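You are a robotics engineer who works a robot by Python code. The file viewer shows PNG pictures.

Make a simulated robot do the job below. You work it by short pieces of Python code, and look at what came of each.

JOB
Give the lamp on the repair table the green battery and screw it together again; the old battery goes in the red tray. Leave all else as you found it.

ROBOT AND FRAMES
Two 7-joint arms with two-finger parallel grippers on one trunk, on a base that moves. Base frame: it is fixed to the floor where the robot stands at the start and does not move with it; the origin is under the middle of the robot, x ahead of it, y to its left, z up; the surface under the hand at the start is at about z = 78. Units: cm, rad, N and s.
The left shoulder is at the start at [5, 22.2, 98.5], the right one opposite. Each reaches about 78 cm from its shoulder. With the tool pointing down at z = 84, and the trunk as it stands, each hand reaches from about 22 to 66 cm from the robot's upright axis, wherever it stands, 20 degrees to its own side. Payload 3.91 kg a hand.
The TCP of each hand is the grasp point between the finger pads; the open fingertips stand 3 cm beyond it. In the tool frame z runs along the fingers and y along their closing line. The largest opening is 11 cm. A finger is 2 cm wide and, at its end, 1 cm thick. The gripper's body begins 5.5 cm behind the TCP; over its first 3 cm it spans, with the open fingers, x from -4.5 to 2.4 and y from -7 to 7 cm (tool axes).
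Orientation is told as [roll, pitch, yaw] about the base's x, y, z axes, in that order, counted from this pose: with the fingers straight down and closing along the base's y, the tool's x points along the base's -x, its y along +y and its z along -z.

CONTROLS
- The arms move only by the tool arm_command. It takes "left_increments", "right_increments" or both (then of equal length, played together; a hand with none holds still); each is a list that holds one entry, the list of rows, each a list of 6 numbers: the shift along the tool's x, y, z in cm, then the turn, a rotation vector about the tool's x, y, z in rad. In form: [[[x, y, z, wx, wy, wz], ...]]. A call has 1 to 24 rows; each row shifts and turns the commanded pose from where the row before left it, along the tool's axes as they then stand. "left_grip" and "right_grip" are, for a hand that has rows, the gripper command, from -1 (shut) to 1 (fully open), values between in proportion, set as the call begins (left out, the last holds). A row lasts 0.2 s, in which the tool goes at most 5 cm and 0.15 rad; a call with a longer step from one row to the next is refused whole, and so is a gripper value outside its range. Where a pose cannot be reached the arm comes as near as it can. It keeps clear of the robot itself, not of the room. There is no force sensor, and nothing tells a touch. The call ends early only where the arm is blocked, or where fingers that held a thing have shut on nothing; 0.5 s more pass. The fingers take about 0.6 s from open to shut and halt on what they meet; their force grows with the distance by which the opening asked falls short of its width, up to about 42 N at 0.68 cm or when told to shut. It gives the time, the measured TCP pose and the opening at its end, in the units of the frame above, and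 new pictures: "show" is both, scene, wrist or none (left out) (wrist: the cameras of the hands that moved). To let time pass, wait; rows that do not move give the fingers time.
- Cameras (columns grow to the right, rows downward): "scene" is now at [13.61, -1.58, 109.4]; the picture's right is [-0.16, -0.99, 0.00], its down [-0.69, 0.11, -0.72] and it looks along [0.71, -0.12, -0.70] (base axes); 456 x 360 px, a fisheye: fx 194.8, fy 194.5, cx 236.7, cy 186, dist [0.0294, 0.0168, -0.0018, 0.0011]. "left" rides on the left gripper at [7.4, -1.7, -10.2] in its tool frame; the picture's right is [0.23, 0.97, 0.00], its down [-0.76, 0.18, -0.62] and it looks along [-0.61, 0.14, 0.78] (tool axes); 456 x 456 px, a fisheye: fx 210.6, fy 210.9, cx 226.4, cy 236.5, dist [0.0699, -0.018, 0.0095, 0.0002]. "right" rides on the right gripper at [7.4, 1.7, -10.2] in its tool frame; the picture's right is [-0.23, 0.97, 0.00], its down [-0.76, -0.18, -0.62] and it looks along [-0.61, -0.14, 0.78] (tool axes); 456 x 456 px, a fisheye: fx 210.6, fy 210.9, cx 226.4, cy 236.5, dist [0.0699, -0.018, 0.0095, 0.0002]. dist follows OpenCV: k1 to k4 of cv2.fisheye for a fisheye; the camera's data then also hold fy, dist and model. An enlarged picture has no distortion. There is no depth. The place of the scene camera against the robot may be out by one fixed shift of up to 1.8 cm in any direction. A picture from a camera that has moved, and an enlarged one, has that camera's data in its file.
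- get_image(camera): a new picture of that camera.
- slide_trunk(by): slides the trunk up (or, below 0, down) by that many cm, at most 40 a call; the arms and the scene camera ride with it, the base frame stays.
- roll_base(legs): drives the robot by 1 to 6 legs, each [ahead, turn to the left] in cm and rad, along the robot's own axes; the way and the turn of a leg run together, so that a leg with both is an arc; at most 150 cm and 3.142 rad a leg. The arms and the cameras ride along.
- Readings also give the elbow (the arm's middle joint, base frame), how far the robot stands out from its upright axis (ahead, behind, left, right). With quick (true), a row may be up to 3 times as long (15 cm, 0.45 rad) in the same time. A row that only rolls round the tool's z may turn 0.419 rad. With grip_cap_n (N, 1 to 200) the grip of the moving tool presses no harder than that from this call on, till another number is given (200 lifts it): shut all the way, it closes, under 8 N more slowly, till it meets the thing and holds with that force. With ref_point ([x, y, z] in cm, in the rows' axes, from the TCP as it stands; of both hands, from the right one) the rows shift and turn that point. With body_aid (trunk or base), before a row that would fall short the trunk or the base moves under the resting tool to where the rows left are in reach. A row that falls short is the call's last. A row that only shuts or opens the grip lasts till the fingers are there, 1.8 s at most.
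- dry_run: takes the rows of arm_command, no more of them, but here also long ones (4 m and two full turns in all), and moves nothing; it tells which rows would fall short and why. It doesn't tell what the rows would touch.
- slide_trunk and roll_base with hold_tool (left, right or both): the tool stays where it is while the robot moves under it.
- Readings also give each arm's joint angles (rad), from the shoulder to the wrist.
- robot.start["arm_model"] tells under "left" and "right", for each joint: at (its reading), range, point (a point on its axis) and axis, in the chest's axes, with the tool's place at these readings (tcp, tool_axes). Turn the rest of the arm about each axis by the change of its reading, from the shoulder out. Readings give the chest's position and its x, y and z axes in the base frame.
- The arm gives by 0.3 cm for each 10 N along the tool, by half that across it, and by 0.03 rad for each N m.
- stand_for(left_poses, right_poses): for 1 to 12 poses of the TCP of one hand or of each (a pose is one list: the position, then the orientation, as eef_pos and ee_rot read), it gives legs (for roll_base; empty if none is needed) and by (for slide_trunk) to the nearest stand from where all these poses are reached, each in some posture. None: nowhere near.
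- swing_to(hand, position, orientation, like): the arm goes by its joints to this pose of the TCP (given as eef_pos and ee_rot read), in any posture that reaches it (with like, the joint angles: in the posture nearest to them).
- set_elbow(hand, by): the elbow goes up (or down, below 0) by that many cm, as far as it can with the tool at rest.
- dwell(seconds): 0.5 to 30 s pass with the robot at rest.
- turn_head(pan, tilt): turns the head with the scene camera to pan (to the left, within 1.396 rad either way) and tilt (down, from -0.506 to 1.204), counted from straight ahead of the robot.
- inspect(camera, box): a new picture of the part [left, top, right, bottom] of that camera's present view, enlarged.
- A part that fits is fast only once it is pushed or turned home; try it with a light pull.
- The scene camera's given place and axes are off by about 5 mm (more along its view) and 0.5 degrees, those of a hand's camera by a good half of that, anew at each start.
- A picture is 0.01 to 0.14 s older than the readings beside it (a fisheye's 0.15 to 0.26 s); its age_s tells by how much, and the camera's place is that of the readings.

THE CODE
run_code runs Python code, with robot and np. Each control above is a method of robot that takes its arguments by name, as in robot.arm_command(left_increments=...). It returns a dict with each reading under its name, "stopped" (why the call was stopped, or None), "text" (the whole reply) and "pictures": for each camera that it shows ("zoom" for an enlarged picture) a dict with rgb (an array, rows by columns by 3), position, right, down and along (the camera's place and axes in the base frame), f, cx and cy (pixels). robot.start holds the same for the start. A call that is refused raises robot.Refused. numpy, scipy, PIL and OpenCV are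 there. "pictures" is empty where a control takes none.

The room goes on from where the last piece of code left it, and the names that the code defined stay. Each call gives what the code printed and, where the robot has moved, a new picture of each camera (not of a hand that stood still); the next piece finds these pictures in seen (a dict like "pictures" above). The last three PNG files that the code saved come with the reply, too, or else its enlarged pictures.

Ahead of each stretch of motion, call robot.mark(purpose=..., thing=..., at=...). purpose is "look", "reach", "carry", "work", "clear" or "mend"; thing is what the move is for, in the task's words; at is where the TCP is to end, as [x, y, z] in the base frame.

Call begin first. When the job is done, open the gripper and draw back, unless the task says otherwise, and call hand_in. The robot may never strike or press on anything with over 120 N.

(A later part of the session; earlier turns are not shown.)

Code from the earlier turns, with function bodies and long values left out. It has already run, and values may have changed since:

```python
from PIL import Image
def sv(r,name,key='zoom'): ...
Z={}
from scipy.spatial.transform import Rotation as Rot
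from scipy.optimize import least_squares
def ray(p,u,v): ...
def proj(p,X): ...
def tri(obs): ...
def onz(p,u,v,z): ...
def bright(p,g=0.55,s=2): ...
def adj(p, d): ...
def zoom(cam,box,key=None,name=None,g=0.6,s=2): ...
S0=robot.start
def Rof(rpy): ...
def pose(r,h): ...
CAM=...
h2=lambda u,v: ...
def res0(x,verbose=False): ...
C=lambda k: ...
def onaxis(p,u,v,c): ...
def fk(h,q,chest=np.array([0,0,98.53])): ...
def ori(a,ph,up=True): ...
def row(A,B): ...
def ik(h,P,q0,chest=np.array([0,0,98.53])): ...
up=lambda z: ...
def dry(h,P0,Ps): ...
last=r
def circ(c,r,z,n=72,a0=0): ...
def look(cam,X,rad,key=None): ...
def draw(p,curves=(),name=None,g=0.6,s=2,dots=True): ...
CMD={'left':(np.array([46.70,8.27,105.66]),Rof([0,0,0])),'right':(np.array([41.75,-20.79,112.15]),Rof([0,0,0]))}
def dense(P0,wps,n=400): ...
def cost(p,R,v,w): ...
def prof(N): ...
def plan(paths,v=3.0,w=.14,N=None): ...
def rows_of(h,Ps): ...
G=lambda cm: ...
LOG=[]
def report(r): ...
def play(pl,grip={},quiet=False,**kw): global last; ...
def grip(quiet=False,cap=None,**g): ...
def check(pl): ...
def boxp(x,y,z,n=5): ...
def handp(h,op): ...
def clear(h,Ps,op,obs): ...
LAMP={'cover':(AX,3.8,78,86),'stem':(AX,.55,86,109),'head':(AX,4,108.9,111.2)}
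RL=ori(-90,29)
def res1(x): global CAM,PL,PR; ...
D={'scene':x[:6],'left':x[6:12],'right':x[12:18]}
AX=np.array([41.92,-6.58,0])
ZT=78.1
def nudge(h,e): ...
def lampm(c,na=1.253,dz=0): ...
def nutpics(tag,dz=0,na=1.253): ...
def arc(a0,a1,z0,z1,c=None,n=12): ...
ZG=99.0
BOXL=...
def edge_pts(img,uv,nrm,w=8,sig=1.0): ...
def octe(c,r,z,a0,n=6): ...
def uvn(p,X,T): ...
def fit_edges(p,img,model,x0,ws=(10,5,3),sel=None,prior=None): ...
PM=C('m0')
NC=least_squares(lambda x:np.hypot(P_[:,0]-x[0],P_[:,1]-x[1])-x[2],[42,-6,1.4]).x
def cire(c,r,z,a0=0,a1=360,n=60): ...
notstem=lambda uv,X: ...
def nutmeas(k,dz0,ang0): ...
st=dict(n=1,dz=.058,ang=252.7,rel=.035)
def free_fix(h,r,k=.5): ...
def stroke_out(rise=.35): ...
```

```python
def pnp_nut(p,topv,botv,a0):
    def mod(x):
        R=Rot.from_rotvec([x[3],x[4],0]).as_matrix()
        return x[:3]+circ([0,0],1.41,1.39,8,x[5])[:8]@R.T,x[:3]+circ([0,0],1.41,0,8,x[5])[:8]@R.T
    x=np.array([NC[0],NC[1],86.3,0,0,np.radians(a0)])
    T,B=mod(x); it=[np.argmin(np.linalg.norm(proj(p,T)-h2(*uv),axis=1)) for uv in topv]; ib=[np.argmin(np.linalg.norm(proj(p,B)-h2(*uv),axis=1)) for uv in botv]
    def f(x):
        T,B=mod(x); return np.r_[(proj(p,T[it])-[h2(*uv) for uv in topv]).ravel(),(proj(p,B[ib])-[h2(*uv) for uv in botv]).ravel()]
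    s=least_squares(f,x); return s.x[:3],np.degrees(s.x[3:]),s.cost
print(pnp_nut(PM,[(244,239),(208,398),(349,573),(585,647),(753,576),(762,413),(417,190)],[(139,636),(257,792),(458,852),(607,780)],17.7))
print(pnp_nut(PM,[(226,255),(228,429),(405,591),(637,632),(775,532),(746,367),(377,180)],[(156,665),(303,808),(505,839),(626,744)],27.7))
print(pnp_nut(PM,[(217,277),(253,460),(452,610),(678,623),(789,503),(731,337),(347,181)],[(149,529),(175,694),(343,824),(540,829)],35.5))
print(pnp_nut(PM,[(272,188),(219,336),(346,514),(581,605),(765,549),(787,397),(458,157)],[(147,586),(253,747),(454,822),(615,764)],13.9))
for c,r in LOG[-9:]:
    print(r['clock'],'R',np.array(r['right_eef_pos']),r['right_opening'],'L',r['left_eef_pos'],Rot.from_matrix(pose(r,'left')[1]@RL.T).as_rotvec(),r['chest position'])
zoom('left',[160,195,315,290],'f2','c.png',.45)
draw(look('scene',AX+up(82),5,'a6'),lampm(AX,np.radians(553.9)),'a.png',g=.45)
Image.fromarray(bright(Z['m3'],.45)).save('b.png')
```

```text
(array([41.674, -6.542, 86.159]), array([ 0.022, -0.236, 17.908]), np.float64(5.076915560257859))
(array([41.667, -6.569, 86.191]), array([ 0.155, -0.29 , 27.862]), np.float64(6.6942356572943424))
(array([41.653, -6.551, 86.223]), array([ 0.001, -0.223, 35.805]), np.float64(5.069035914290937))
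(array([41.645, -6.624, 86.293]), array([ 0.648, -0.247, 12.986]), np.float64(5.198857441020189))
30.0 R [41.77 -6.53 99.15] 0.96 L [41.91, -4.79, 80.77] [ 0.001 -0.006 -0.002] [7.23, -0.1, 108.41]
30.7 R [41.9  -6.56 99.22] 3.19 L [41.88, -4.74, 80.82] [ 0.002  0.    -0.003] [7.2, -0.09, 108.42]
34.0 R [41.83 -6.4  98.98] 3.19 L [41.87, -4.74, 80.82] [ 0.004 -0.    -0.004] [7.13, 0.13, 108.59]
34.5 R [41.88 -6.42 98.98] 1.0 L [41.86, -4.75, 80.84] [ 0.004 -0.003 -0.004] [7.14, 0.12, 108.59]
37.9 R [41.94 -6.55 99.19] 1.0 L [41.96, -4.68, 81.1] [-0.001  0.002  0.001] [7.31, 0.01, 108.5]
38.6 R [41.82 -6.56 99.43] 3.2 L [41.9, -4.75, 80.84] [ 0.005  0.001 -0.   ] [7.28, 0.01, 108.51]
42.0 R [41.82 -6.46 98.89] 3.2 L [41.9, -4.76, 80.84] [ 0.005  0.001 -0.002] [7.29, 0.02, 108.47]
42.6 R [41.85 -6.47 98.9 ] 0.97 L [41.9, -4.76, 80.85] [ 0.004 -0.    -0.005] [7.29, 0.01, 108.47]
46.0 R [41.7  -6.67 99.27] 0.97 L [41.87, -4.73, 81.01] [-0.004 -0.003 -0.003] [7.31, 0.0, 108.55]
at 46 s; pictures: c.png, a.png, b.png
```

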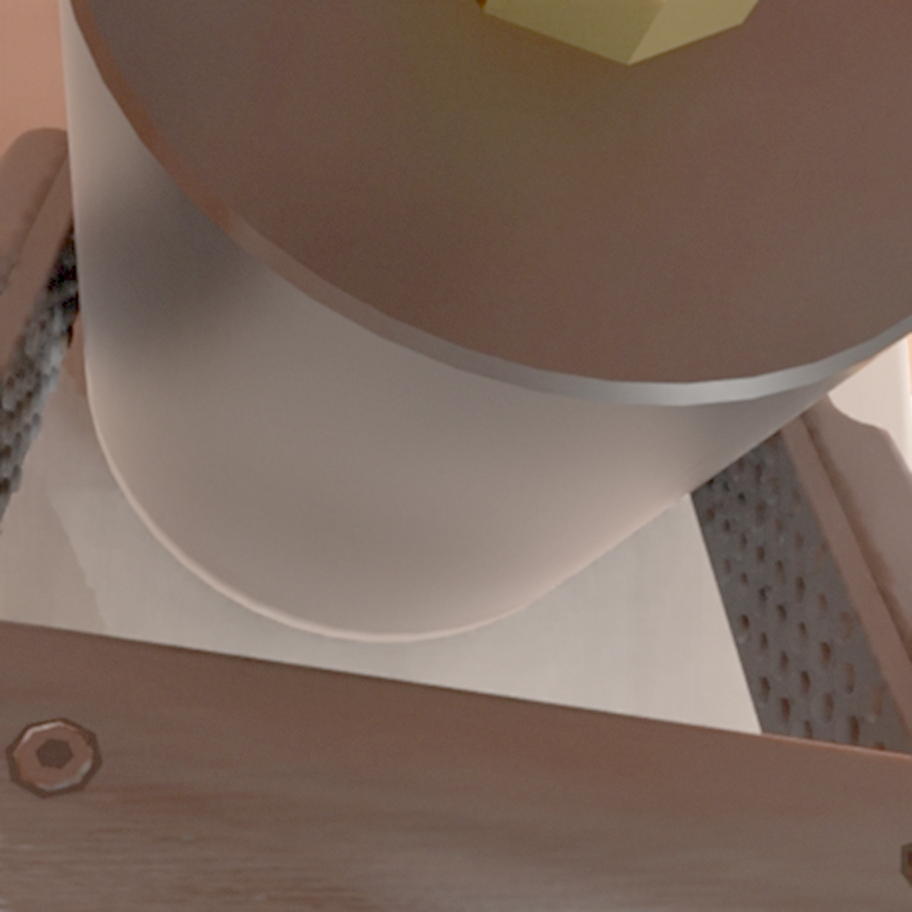

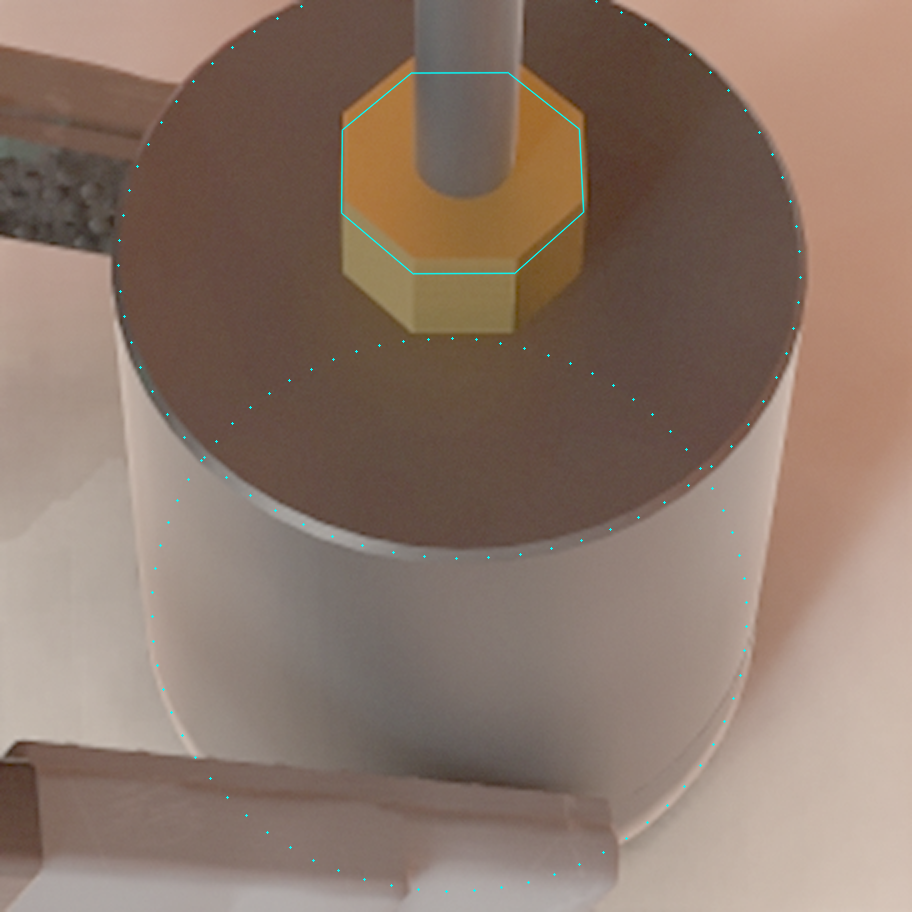

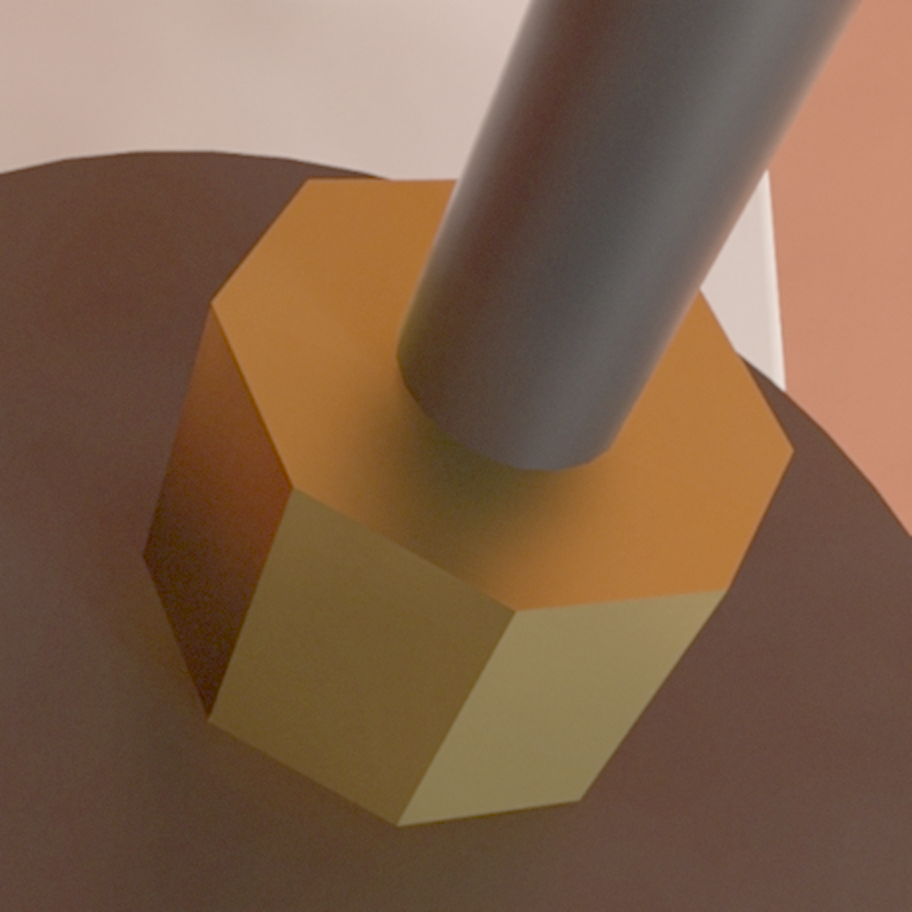

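```python
def nut_model(x,cam,vis=None,n=6):
    R=Rot.from_rotvec([x[3],x[4],0]).as_matrix()
    T=x[:3]+circ([0,0],1.41,1.39,8,x[5])@R.T; B=x[:3]+circ([0,0],1.41,0,8,x[5])@R.T
    if vis is None:
        mid=(B[:-1]+B[1:])/2; d=cam-mid; nn=mid-x[:3]
        return (d*nn).sum(1)/np.linalg.norm(d,axis=1)/1.3>.12
    E=[(T[i],T[i+1]) for i in range(8)]+[(B[i],B[i+1]) for i in range(8) if vis[i]]+[(T[i],B[i]) for i in range(8) if vis[i] and vis[i-1]]
    t=np.linspace(.15,.85,n)[:,None]
    return np.vstack([a+t*(b-a) for a,b in E]),np.vstack([np.tile(b-a,(n,1)) for a,b in E])
def nutmeas(k,z0,ang0,dzs=(0,.1,.2,.3),p=None,sel=notstem):
    p=p or PM; best=None
    for d in dzs:
        x0_=np.array([41.66,-6.58,z0+d,0.003,-.004,np.radians(ang0)]); vis=nut_model(x0_,p['position'])
        x,e=fit_edges(p,Z[k]['rgb'],lambda x:nut_model(x,None,vis),x0_,ws=(10,6,3,2),sel=sel,prior=lambda x:np.r_[x[3:5]/.03,(x[:2]-x0_[:2])/.3])
        if best is None or e<best[1]: best=(x,e)
    return np.r_[best[0][:3],np.degrees(best[0][3:])],best[1]
for k,z,a in (('m0',86.16,152.7),('m1',86.19,252.7),('m2',86.22,350.5),('m3',86.25,451),('m4',86.29,553)): print(k,nutmeas(k,z,a))
st.update(z=86.29,ang=553.)
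def stroke_out(rise=.28):
    robot.mark(purpose='work',thing='lamp stem (unscrew)',at=list(map(float,AX+up(ZG+rise))))
    r=grip(right=3.2,quiet=True); free_fix('right',r)
    r=play(plan({'right':arc(162,60,CMD['right'][0][2],ZG)},w=.145),quiet=True); z0=r['right_eef_pos'][2]; l0=r['left_eef_pos'][2]
    grip(right=0,quiet=True)
    r=play(plan({'right':arc(60,162,ZG,ZG+rise)},w=.14),quiet=True)
    st['n']+=1; k='m%d'%st['n']; zoom('left',BOXL,k,'a.png',.45); CAM[k]='left'
    x,e=nutmeas(k,st['z']+.03,st['ang']+101); d=x[2]-st['z']
    print(k,x,round(e,2),'rise',round(d,3),'turned',round(x[5]-71.8),'hand rise',round(r['right_eef_pos'][2]-z0,2),'left rise',round(r['left_eef_pos'][2]-l0,2),r['right_eef_pos'],r['left_eef_pos'],r['left_opening'])
    st.update(z=x[2],ang=x[5])
    return .01<d<.07 and e<.6
for i in range(3):
    if not stroke_out(): break
```

```text
m0 (array([ 41.679,  -6.539,  86.163,   0.129,  -0.221, 152.771]), 0.2546011340037114)
m1 (array([ 41.668,  -6.575,  86.193,   0.167,  -0.224, 252.853]), 0.23204536688986377)
m2 (array([ 41.66 ,  -6.524,  86.239,   0.25 ,  -0.381, 350.839]), 0.2558745921409229)
m3 (array([ 41.658,  -6.577,  86.268,   0.563,  -0.346, 451.663]), 0.26407953097063264)
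m4 (array([ 41.66 ,  -6.605,  86.308,   0.764,  -0.478, 553.262]), 0.24449055073158218)
m5 [ 41.661  -6.562  86.349   0.512  -0.466 652.626] 0.19 rise 0.059 turned 581 hand rise -0.02 left rise 0.07 [41.95, -6.55, 99.16] [41.98, -4.76, 80.87] 7.65
m6 [ 41.652  -6.545  86.389   0.517  -0.513 753.975] 0.29 rise 0.04 turned 682 hand rise 0.28 left rise 0.17 [41.77, -6.41, 99.18] [41.98, -4.71, 80.97] 7.65
m7 [ 41.647  -6.536  86.413   0.163  -0.464 853.599] 0.24 rise 0.025 turned 782 hand rise 0.05 left rise -0.05 [41.91, -6.59, 98.96] [41.95, -4.77, 80.81] 7.65
at 70 s; pictures: scene, right, a.png
```

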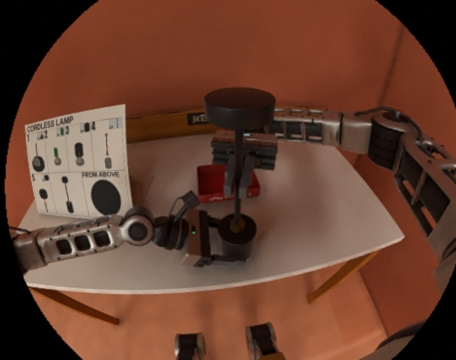

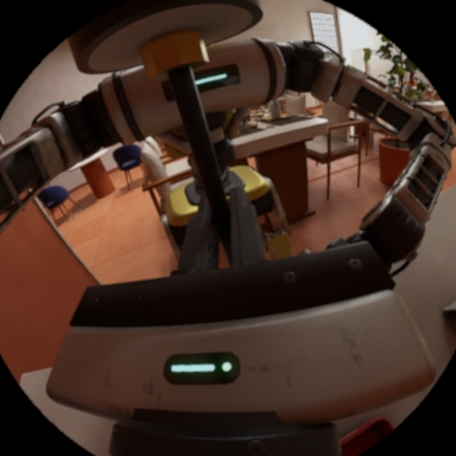

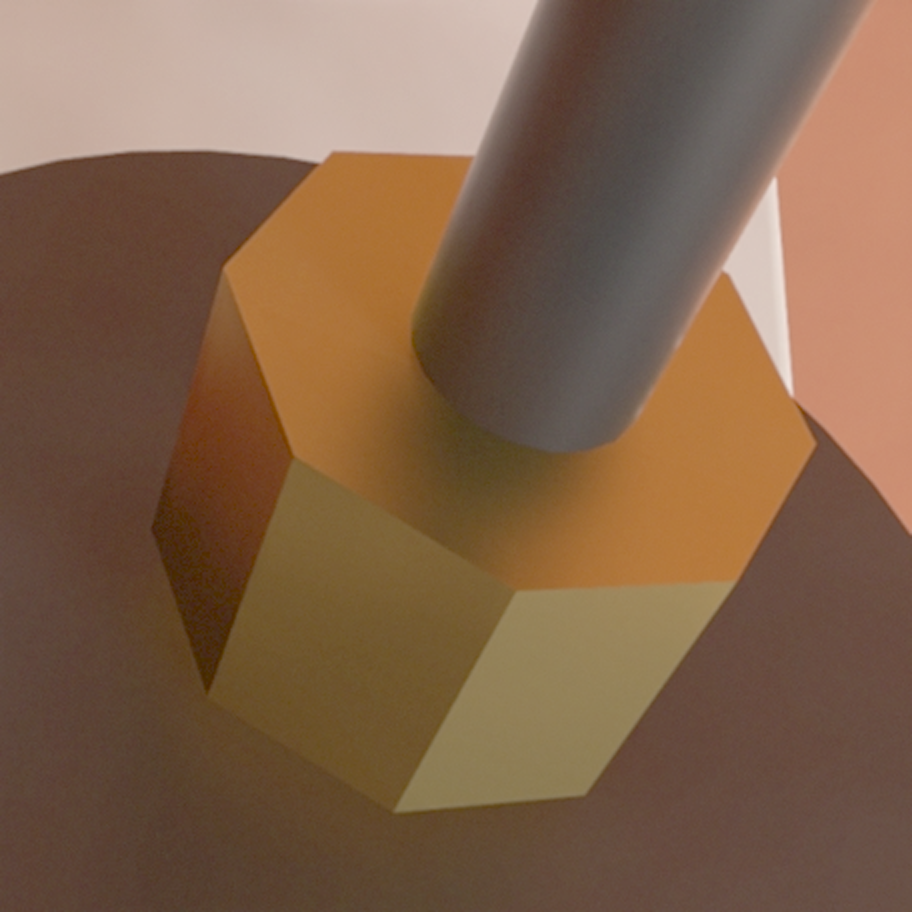

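```python
for i in range(4):
    if not stroke_out(.35): break
```

```text
m8 [ 41.655  -6.604  86.454   0.8    -0.399 953.714] 0.26 rise 0.04 turned 882 hand rise 0.2 left rise 0.15 [41.88, -6.67, 99.06] [41.79, -4.67, 80.94] 7.65
m9 [  41.656   -6.569   86.492    0.602   -0.406 1052.156] 0.24 rise 0.039 turned 980 hand rise 0.37 left rise 0.22 [41.89, -6.54, 99.29] [41.94, -4.79, 81.01] 7.65
m10 [  41.646   -6.599   86.52     0.497   -0.336 1153.279] 0.22 rise 0.027 turned 1081 hand rise 0.23 left rise 0.11 [41.88, -6.63, 99.01] [41.79, -4.68, 80.99] 7.64
m11 [  41.715   -6.517   86.881    0.573   -0.363 1254.664] 0.35 rise 0.361 turned 1183 hand rise 0.33 left rise 0.1 [42.07, -6.68, 99.29] [41.82, -4.8, 80.85] 7.64
at 104 s; pictures: scene, right, a.png
```

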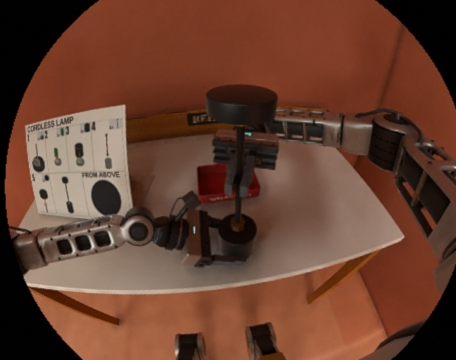

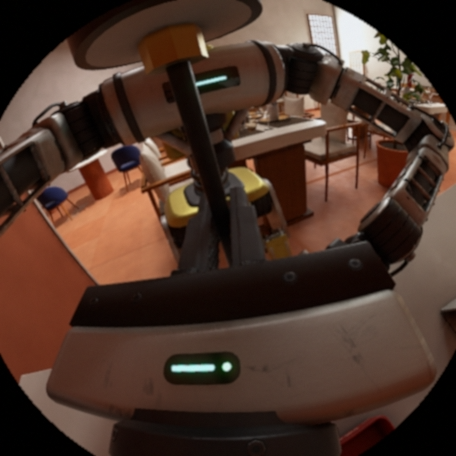

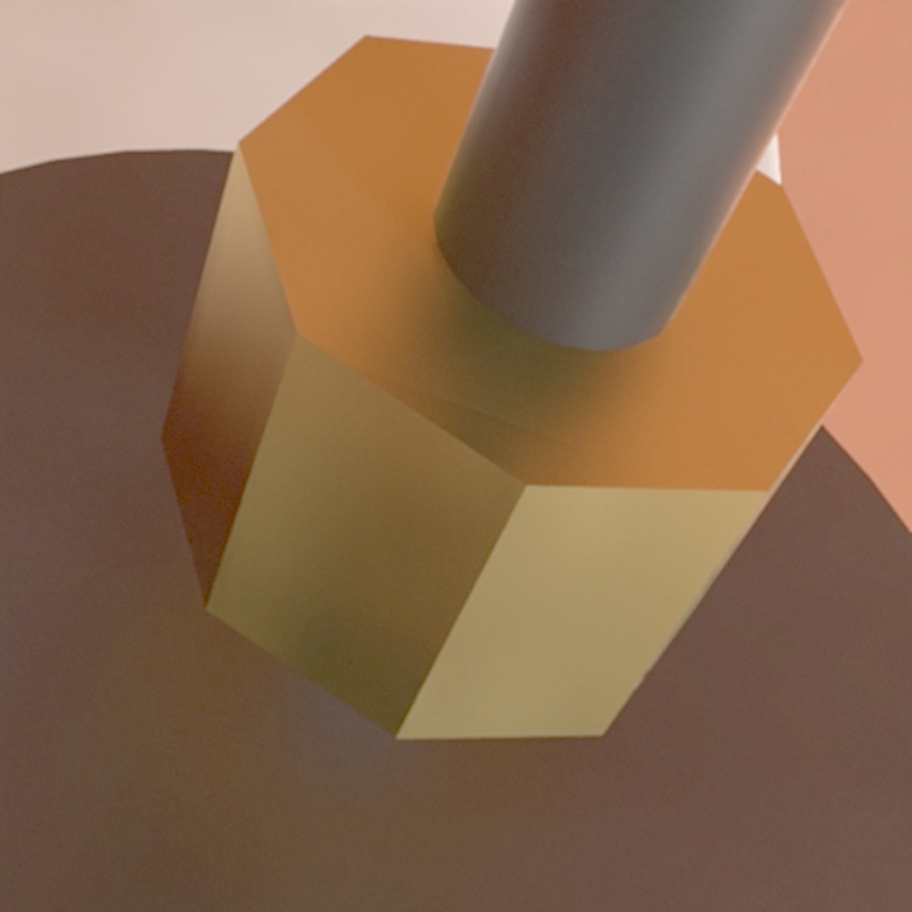

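```python
P=pose(last,'left')
p=look('scene',P[0]+P[1]@[7,-1.7,-13],8,'cm')
cur=[np.array([P[0]+P[1]@[x,-1.7,z] for z in (-8,-18)]) for x in (8,10,12)]+[np.array([P[0]+P[1]@[x,-1.7,z] for x in (4,12)]) for z in (-10,-14)]
draw(p,cur,'a.png')
P=pose(last,'right'); print(P)
draw(look('scene',AX+up(110),5,'hd'),[circ(P[0],4,111.9),circ(P[0],4,109.65)],'b.png')
p=adj(zoom('right',[120,10,230,100],'un'),D['right']); CAM['un']='right'
draw(p,[circ(P[0],1.41,108.25,8,np.radians(1254.7)),circ(P[0],1.41,109.65,8,np.radians(1254.7)),circ(P[0],4,109.65)],'c.png')
```

```text
(array([42.07, -6.68, 99.29]), array([[ 0.005,  0.31 , -0.951],
       [-0.003,  0.951,  0.31 ],
       [ 1.   ,  0.002,  0.006]]))
at 104 s; pictures: a.png, b.png, c.png
```

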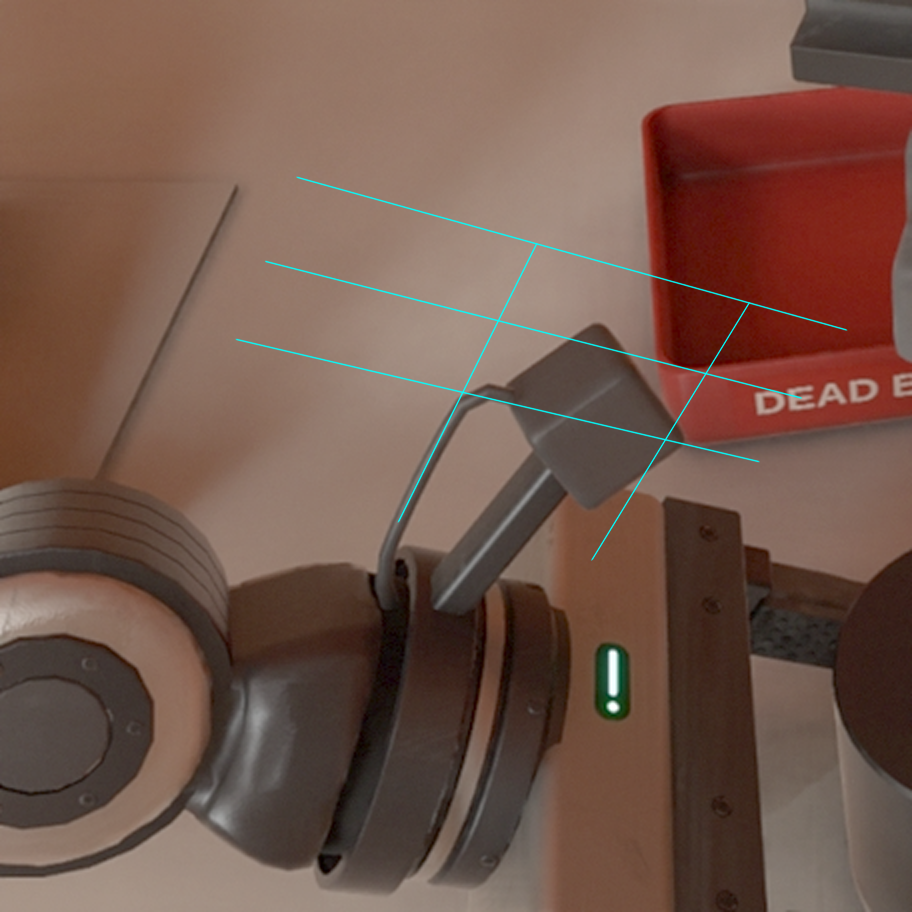

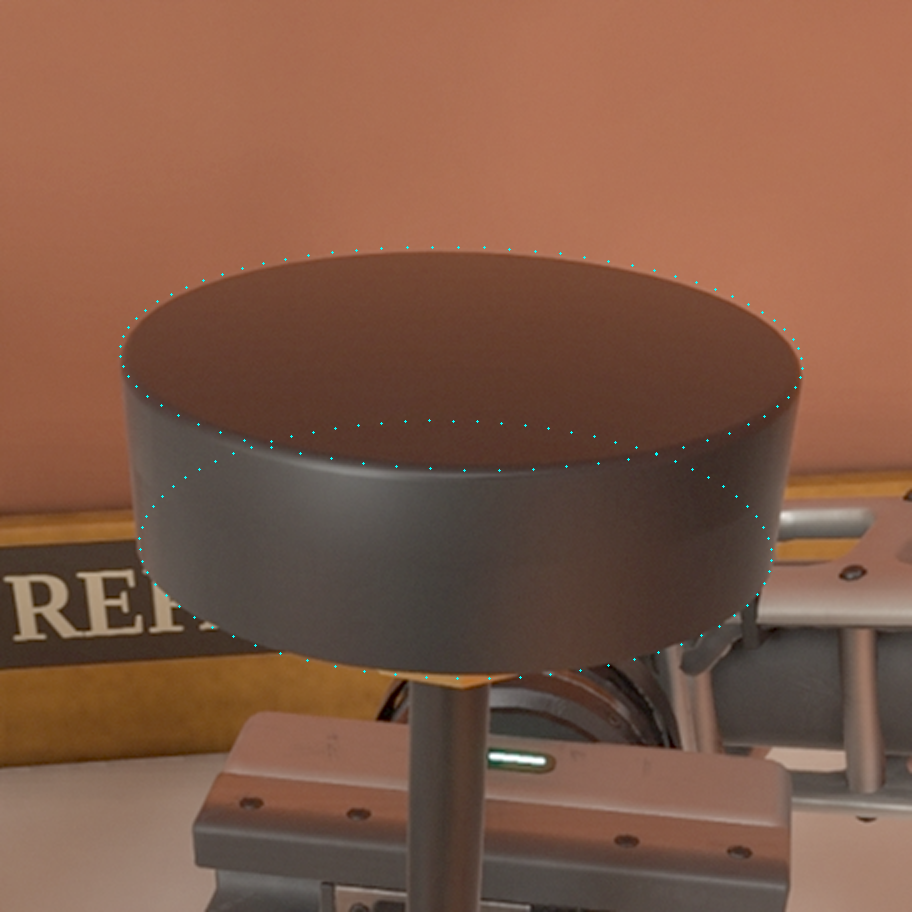

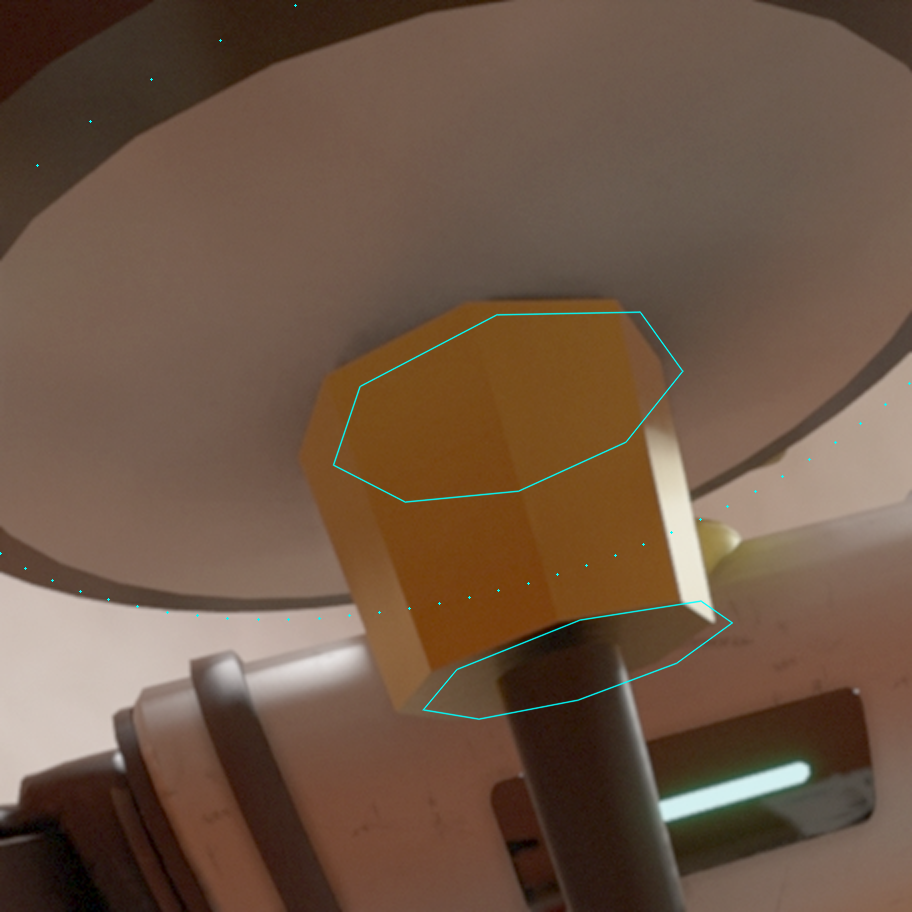

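```python
rp=adj(S0['pictures']['right'],D['right']); print([onz(rp,*uv,0) for uv in [(66,50),(85,105),(105,155)]])
CH=np.array([7.25,0,108.48])
def rolled(a,ph,ro): return ori(a,ph)@Rot.from_rotvec([0,0,np.radians(ro)]).as_matrix()
SP=np.array([58,-39,0.])
def simq(h,Ps,every=3):
    q=np.array(last[h+'_joint angles'])
    for i,P in enumerate(Ps):
        q,e=ik(h,P,q,CH)
        if i%every==0 or i==len(Ps)-1: print(i,q,round(e,2),'elb',fk(h,q,CH)[2][3].round(0),'wr',fk(h,q,CH)[2][5].round(0))
for ap in (20,35,50):
    wp=[(AX+up(101.5),ori(162,0)),(np.array([46,-16,103.]),ori(125,0)),(np.array([53,-30,101.]),rolled((125+ap)/2,0,90)),(SP+up(96),rolled(ap,0,180)),(SP+up(90.7),rolled(ap,0,180))]
    print(ap,dry('right',CMD['right'],wp+[(SP+up(91)-8*ori(ap,0)[:,2],rolled(ap,0,180))])['text'])
    simq('right',plan({'right':wp})['right'],6)
```

```text
[array([-24.035, -92.052,  -0.   ]), array([  9.134, -92.971,   0.   ]), array([ 40.105, -94.008,  -0.   ])]
20 every row is in reach
0 [ 1.519  0.421 -1.749  1.283 -0.073  1.955 -1.792] 0.0 elb [ 40. -33. 107.] wr [ 60. -12. 101.]
6 [ 1.557  0.963 -1.77   1.46   0.064  1.629 -1.646] 0.0 elb [ 31. -46. 108.] wr [ 57. -34. 102.]
12 [ 1.576  1.184 -1.907  1.473  0.278  1.454 -1.048] 0.0 elb [ 25. -49. 108.] wr [ 52. -43.  99.]
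18 [ 1.726  1.386 -2.017  1.572  0.211  1.098 -0.296] 0.0 elb [ 20. -51. 109.] wr [ 47. -48. 100.]
24 [ 1.632  1.467 -2.059  1.629  0.687  0.879  0.002] 0.0 elb [ 17. -52. 108.] wr [ 43. -49.  96.]
30 [ 1.624  1.552 -2.051  1.838  1.313  0.433  0.09 ] 0.0 elb [ 15. -52. 108.] wr [ 40. -46.  96.]
33 [ 1.513  1.458 -2.124  1.758  1.424  0.597  0.008] 0.0 elb [ 17. -52. 107.] wr [ 40. -45.  91.]
35 every row is in reach
0 [ 1.518  0.421 -1.75   1.282 -0.073  1.955 -1.793] 0.0 elb [ 40. -33. 107.] wr [ 60. -12. 101.]
6 [ 1.562  0.954 -1.769  1.457  0.052  1.636 -1.653] 0.0 elb [ 31. -45. 108.] wr [ 57. -34. 102.]
12 [ 1.591  1.137 -1.914  1.414  0.245  1.532 -1.028] 0.0 elb [ 26. -48. 108.] wr [ 53. -43.  99.]
18 [ 1.738  1.298 -2.05   1.447  0.204  1.274 -0.287] 0.0 elb [ 22. -50. 109.] wr [ 50. -49. 101.]
24 [ 1.681  1.374 -2.115  1.45   0.532  1.099  0.196] 0.0 elb [ 20. -51. 108.] wr [ 46. -52.  96.]
30 [ 1.731  1.491 -2.16   1.632  0.671  0.646  0.748] 0.0 elb [ 16. -52. 108.] wr [ 43. -50.  96.]
33 [ 1.577  1.401 -2.194  1.55   0.87   0.755  0.566] 0.0 elb [ 19. -51. 107.] wr [ 42. -50.  91.]
50 every row is in reach
0 [ 1.519  0.421 -1.749  1.282 -0.073  1.955 -1.792] 0.0 elb [ 40. -33. 107.] wr [ 60. -12. 101.]
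6 [ 1.566  0.952 -1.772  1.45   0.05   1.644 -1.638] 0.0 elb [ 31. -45. 108.] wr [ 57. -34. 102.]
12 [ 1.61   1.1   -1.931  1.354  0.221  1.6   -0.969] 0.0 elb [ 27. -48. 108.] wr [ 55. -43. 100.]
18 [ 1.726  1.205 -2.084  1.306  0.238  1.448 -0.236] 0.0 elb [ 25. -49. 109.] wr [ 52. -50. 100.]
24 [ 1.701  1.26  -2.18   1.252  0.485  1.317  0.384] 0.0 elb [ 23. -50. 109.] wr [ 49. -54.  97.]
30 [ 1.73   1.325 -2.293  1.355  0.564  1.015  0.916] 0.0 elb [ 21. -51. 109.] wr [ 46. -54.  94.]
32 [ 1.613  1.268 -2.289  1.29   0.652  1.074  0.821] 0.0 elb [ 23. -50. 108.] wr [ 46. -54.  91.]
at 104 s; pictures: scene
```

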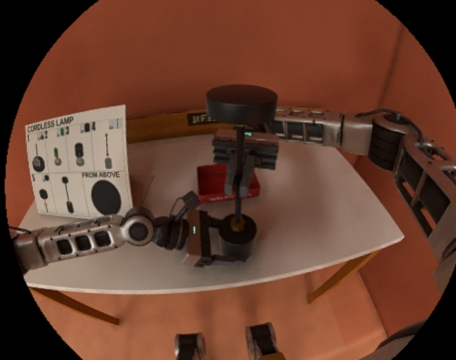

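```python
AP=40; RP=rolled(AP,0,180)
robot.mark(purpose='carry',thing='lamp stem with head',at=list(map(float,SP+up(90.7))))
r=play(plan({'right':[(AX+up(101.3),ori(162,0))]},v=.7))
draw(look('left',AX+up(87.5),3,'st0'),[],'a.png',g=.45)
if r['left_eef_pos'][2]<81.15:
    wp=[(np.array([46,-16,103.]),ori(125,0)),(np.array([53,-30,101.]),rolled(82,0,90)),(SP+up(96),RP),(SP+up(92.0),RP)]
    r=play(plan({'right':wp},v=2.5,w=.14))
    P=pose(r,'right')
    draw(look('scene',SP+up(92),14,'sp0'),[circ(P[0],4,P[0][2]-12.6),circ(P[0],1.41,P[0][2]+12.45,8)],'b.png')
    draw(adj(zoom('right',[60,0,290,130],'sp1'),D['right']),[circ(P[0],4,P[0][2]-12.6),circ(P[0],4,P[0][2]-10.36),circ(P[0],1.41,P[0][2]-8.96,8,np.radians(AP-(1254.7-162)))],'c.png'); CAM['sp1']='right'
```

```text
left at [41.82 -4.8  80.85] err [-0.1  -0.12  0.1 ] rot err [ 0.003  0.    -0.002] open 7.64 q [0.969, 0.658, -1.513, 1.939, 1.562, -0.469, 2.508] elbow [32.8, 38.65, 94.76]
right at [ 42.14  -6.66 101.28] err [ 0.22 -0.08 -0.02] rot err [ 0.004  0.003 -0.004] open 0.96 q [1.52, 0.426, -1.735, 1.281, -0.066, 1.958, -1.778] elbow [40.11, -32.66, 106.69]
stopped None chest [7.19, -0.13, 108.42] t 104.7
left at [41.82 -4.78 80.86] err [-0.1  -0.1   0.11] rot err [ 0.003  0.    -0.004] open 7.64 q [0.969, 0.658, -1.513, 1.939, 1.564, -0.469, 2.506] elbow [32.8, 38.65, 94.76]
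right at [ 58.01 -39.19  92.02] err [ 0.01 -0.19  0.02] rot err [-0.003  0.001 -0.006] open 0.96 q [1.574, 1.403, -2.138, 1.501, 0.698, 0.799, 0.737] elbow [19.03, -51.16, 107.35]
stopped None chest [7.19, -0.13, 108.41] t 112.4
at 112 s; pictures: scene, right, a.png, b.png, c.png
```

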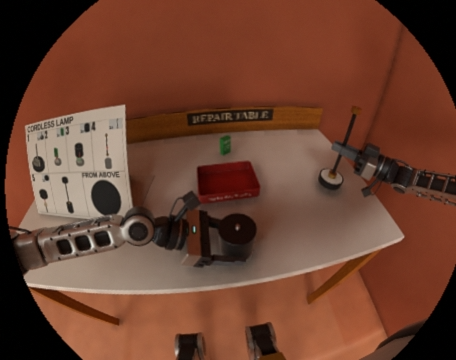

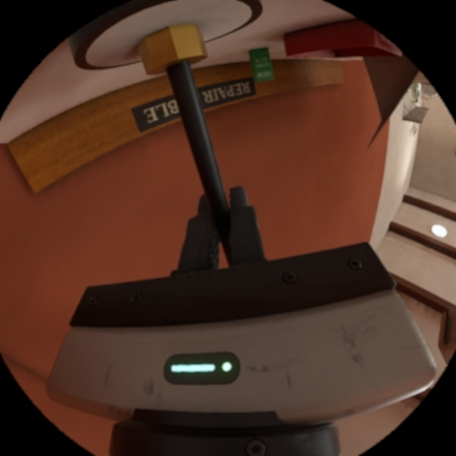

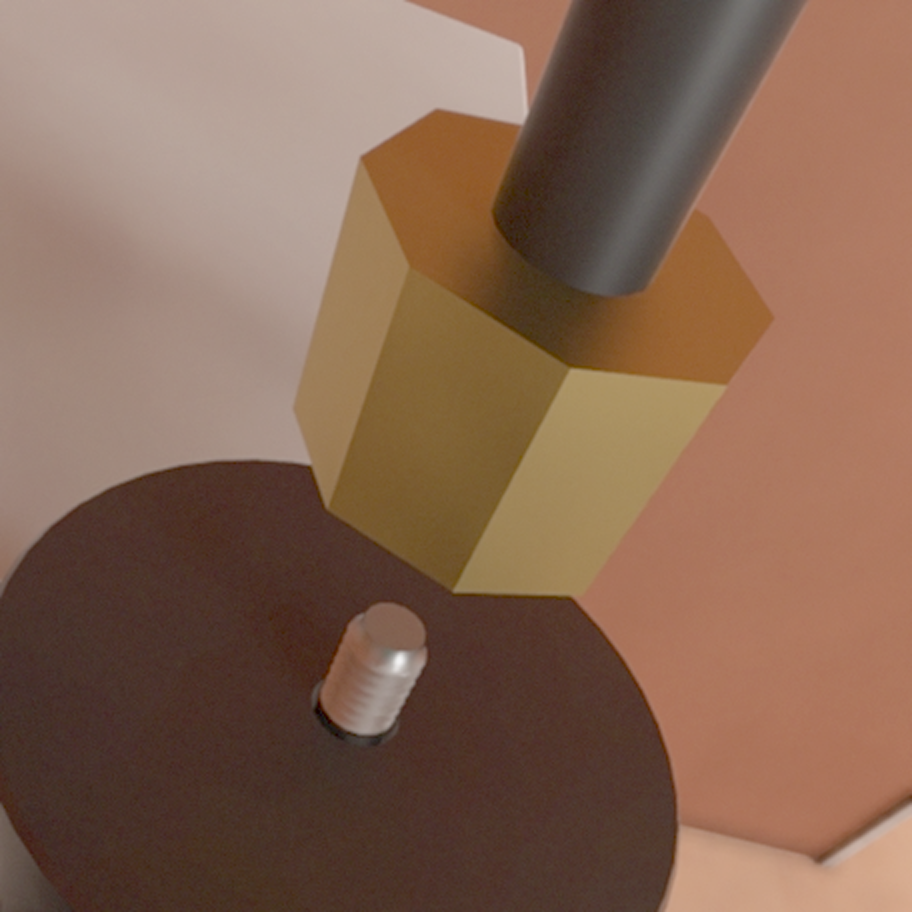

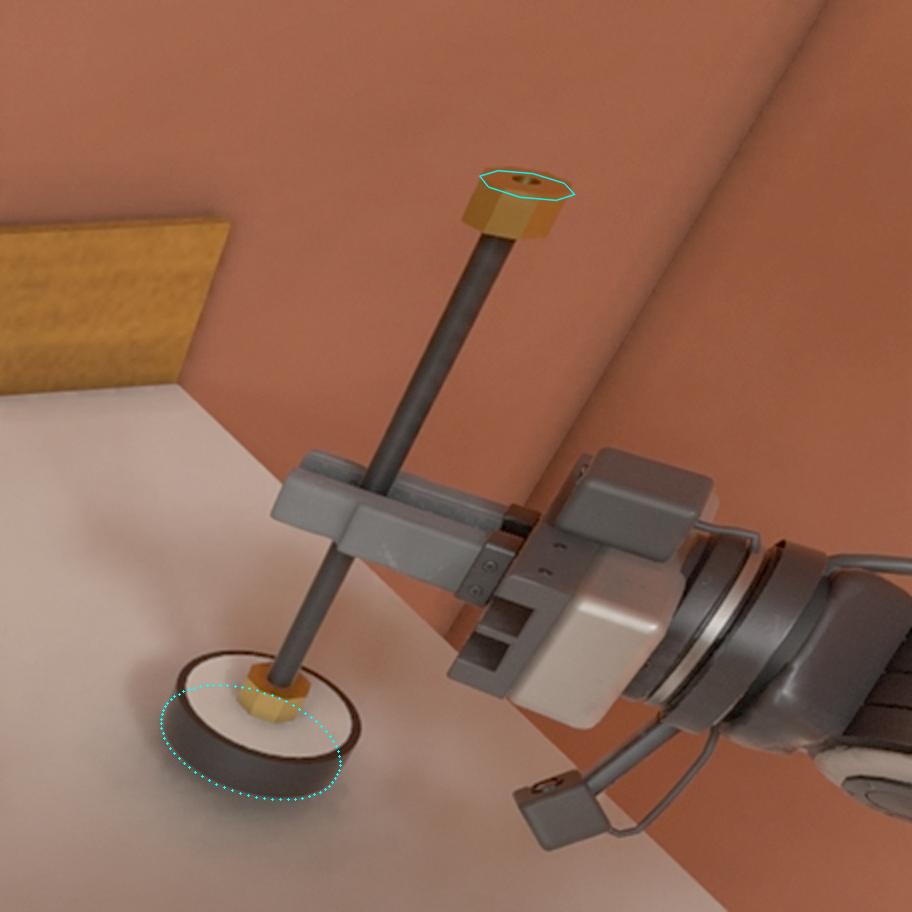

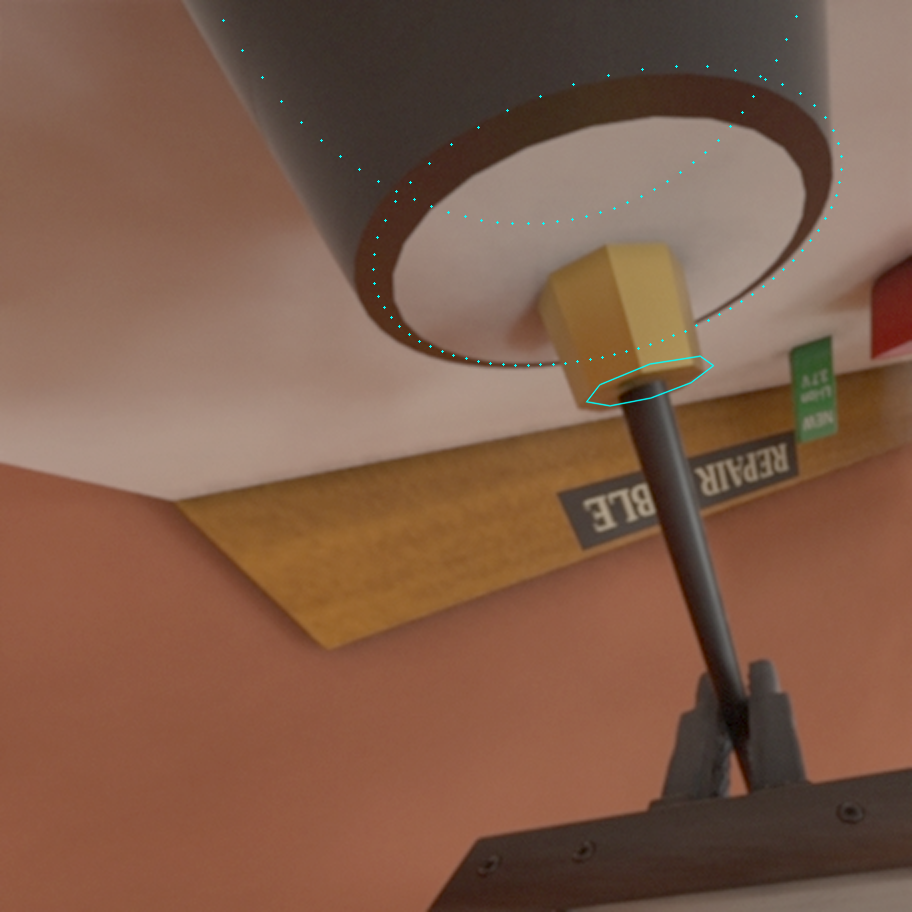

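```python
r=play(plan({'right':[(SP+up(90.6),RP)]},v=.45))
SPread=pose(r,'right')
robot.mark(purpose='clear',thing='lamp stem with head',at=list(map(float,SP+up(91.5)-7*RP[:,2])))
r=grip(right=4.5)
P=pose(r,'right')
draw(adj(zoom('right',[60,0,290,130],'sp2'),D['right']),[circ(P[0],4,ZT),circ(P[0],4,ZT+2.24),circ(P[0],1.41,ZT+3.64,8,np.radians(AP-(1254.7-162)))],'a.png'); CAM['sp2']='right'
free_fix('right',r)
RC=ori(72,45); CG=AX+up(84.0)-1.5*RC[:,2]
STEM={'stem':(SP,.55,78,103.3),'nut':(SP,1.41,101.8,103.3),'head':(SP,4,78,80.4)}
wp=[(SP+up(91.2)-6.5*RP[:,2],RP),(np.array([47,-35,94.]),rolled(55,15,100)),(np.array([42,-18,93.]),rolled(68,38,20)),(CG-6*RC[:,2],RC)]
pl=plan({'right':wp},v=3,w=.145)
print(len(pl['right']),dry('right',CMD['right'],wp+[(CG,RC),(CG+up(9),RC)])['text'],clear('right',pl['right'],11,{**STEM,'cover':LAMP['cover']}))
simq('right',pl['right'],5)
```

```text
left at [41.82 -4.78 80.86] err [-0.1  -0.1   0.11] rot err [ 0.003  0.    -0.004] open 7.64 q [0.969, 0.658, -1.513, 1.939, 1.564, -0.469, 2.506] elbow [32.8, 38.65, 94.76]
right at [ 57.91 -39.07  90.71] err [-0.09 -0.07  0.11] rot err [-0.003  0.001 -0.009] open 0.96 q [1.531, 1.384, -2.136, 1.48, 0.737, 0.827, 0.691] elbow [19.35, -51.19, 106.98]
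stopped None chest [7.19, -0.13, 108.41] t 113.7
left at [41.81 -4.78 80.86] err [-0.11 -0.1   0.11] rot err [ 0.003  0.    -0.004] open 7.64 q [0.969, 0.658, -1.513, 1.939, 1.564, -0.469, 2.506] elbow [32.8, 38.65, 94.76]
right at [ 57.92 -39.07  90.73] err [-0.08 -0.07  0.13] rot err [-0.003  0.    -0.006] open 4.46 q [1.529, 1.384, -2.136, 1.478, 0.737, 0.829, 0.691] elbow [19.54, -51.33, 106.93]
stopped None chest [7.19, -0.12, 108.42] t 114.3
28 every row is in reach {'stem': (2.45, 8), 'nut': (3.98, 8), 'head': (7.04, 0), 'cover': (2.81, 27), 'table': 2.96}
0 [ 1.533  1.411 -2.145  1.475  0.703  0.86   0.716] 0.0 elb [ 19. -51. 107.] wr [ 42. -52.  91.]
5 [ 1.585  1.615 -2.112  1.546  0.364  0.973  0.506] 0.0 elb [ 13. -52. 107.] wr [ 37. -56.  93.]
10 [ 1.646  1.711 -2.011  1.751 -0.015  0.866  0.145] 0.0 elb [ 10. -52. 107.] wr [ 37. -52.  97.]
15 [ 1.682  1.729 -1.954  1.947 -0.343  0.803 -0.204] 0.0 elb [  9. -52. 107.] wr [ 37. -47. 100.]
20 [ 1.701  1.643 -1.9    2.179 -0.76   0.701 -0.387] 0.0 elb [ 12. -52. 108.] wr [ 37. -39. 103.]
25 [ 1.702  1.359 -1.915  2.396 -1.456  0.596 -0.211] 0.0 elb [ 20. -51. 109.] wr [ 36. -27. 104.]
27 [ 1.674  1.238 -1.939  2.411 -1.662  0.583 -0.125] 0.0 elb [ 24. -50. 109.] wr [ 36. -24. 103.]
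at 114 s; pictures: scene, right, a.png
```

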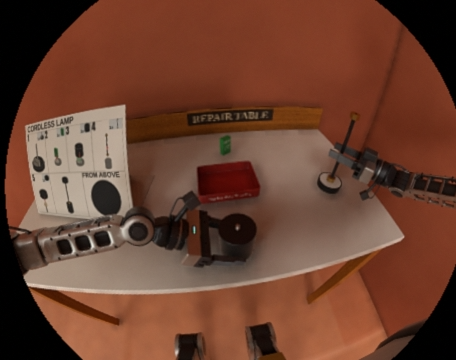

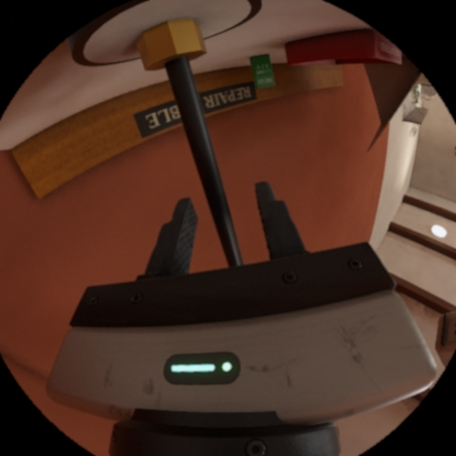

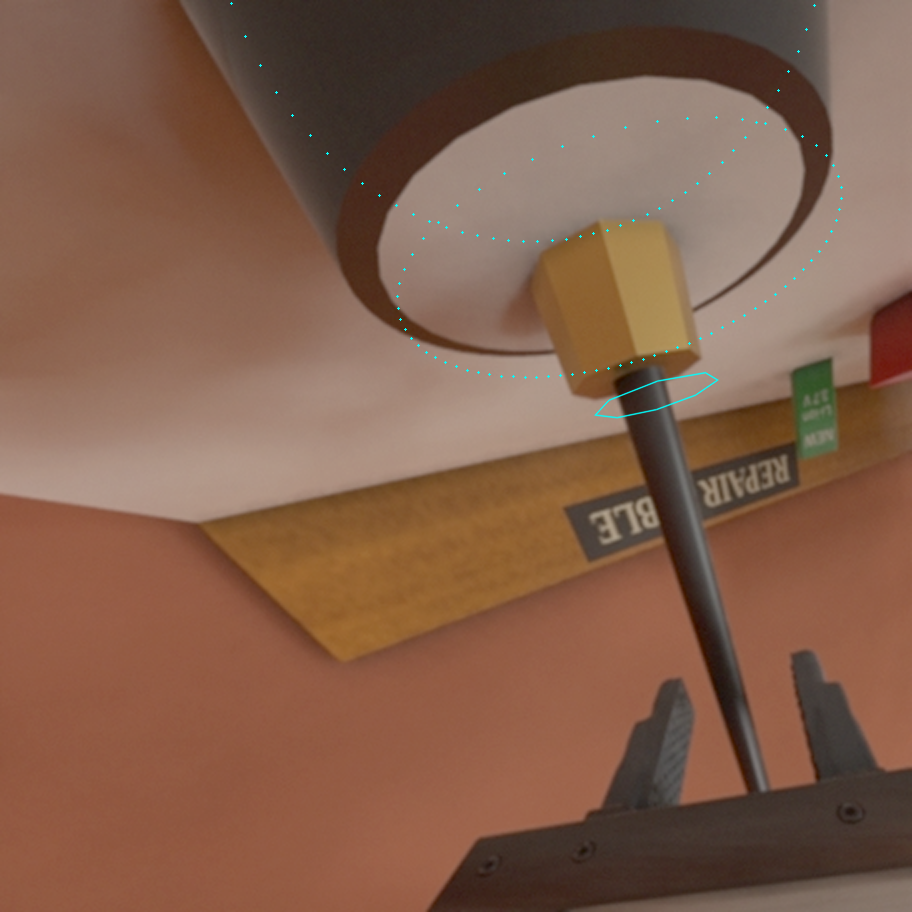

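```python
robot.mark(purpose='reach',thing='lamp cover',at=list(map(float,CG)))
pl=plan({'right':wp},v=3.6,w=.149); print(len(pl['right']))
r=play(pl,{'right':10.5})
draw(look('right',AX+up(85),5.5,'cv0'),lampm(AX)[:2]+[[AX+up(86.85)]],'a.png')
draw(adj(zoom('left',BOXL,'stud0'),D['left']),[[AX+up(86.85)]],'b.png',.45); CAM['stud0']='left'
draw(look('scene',AX+up(83),6,'cv1'),lampm(AX)[:2]+[[AX+up(86.85)]],'c.png')
```

```text
27
left at [41.81 -4.79 80.86] err [-0.11 -0.11  0.11] rot err [ 0.003  0.    -0.004] open 7.64 q [0.97, 0.658, -1.517, 1.937, 1.564, -0.468, 2.505] elbow [32.86, 39.03, 94.49]
right at [ 40.33 -11.54  89.48] err [0.049 0.084 0.177] rot err [ 0.003  0.003 -0.007] open 10.53 q [1.644, 1.237, -1.901, 2.412, -1.67, 0.597, -0.106] elbow [24.07, -49.72, 108.83]
stopped None chest [7.12, 0.05, 108.4] t 120.7
at 121 s; pictures: scene, right, a.png, b.png, c.png
```

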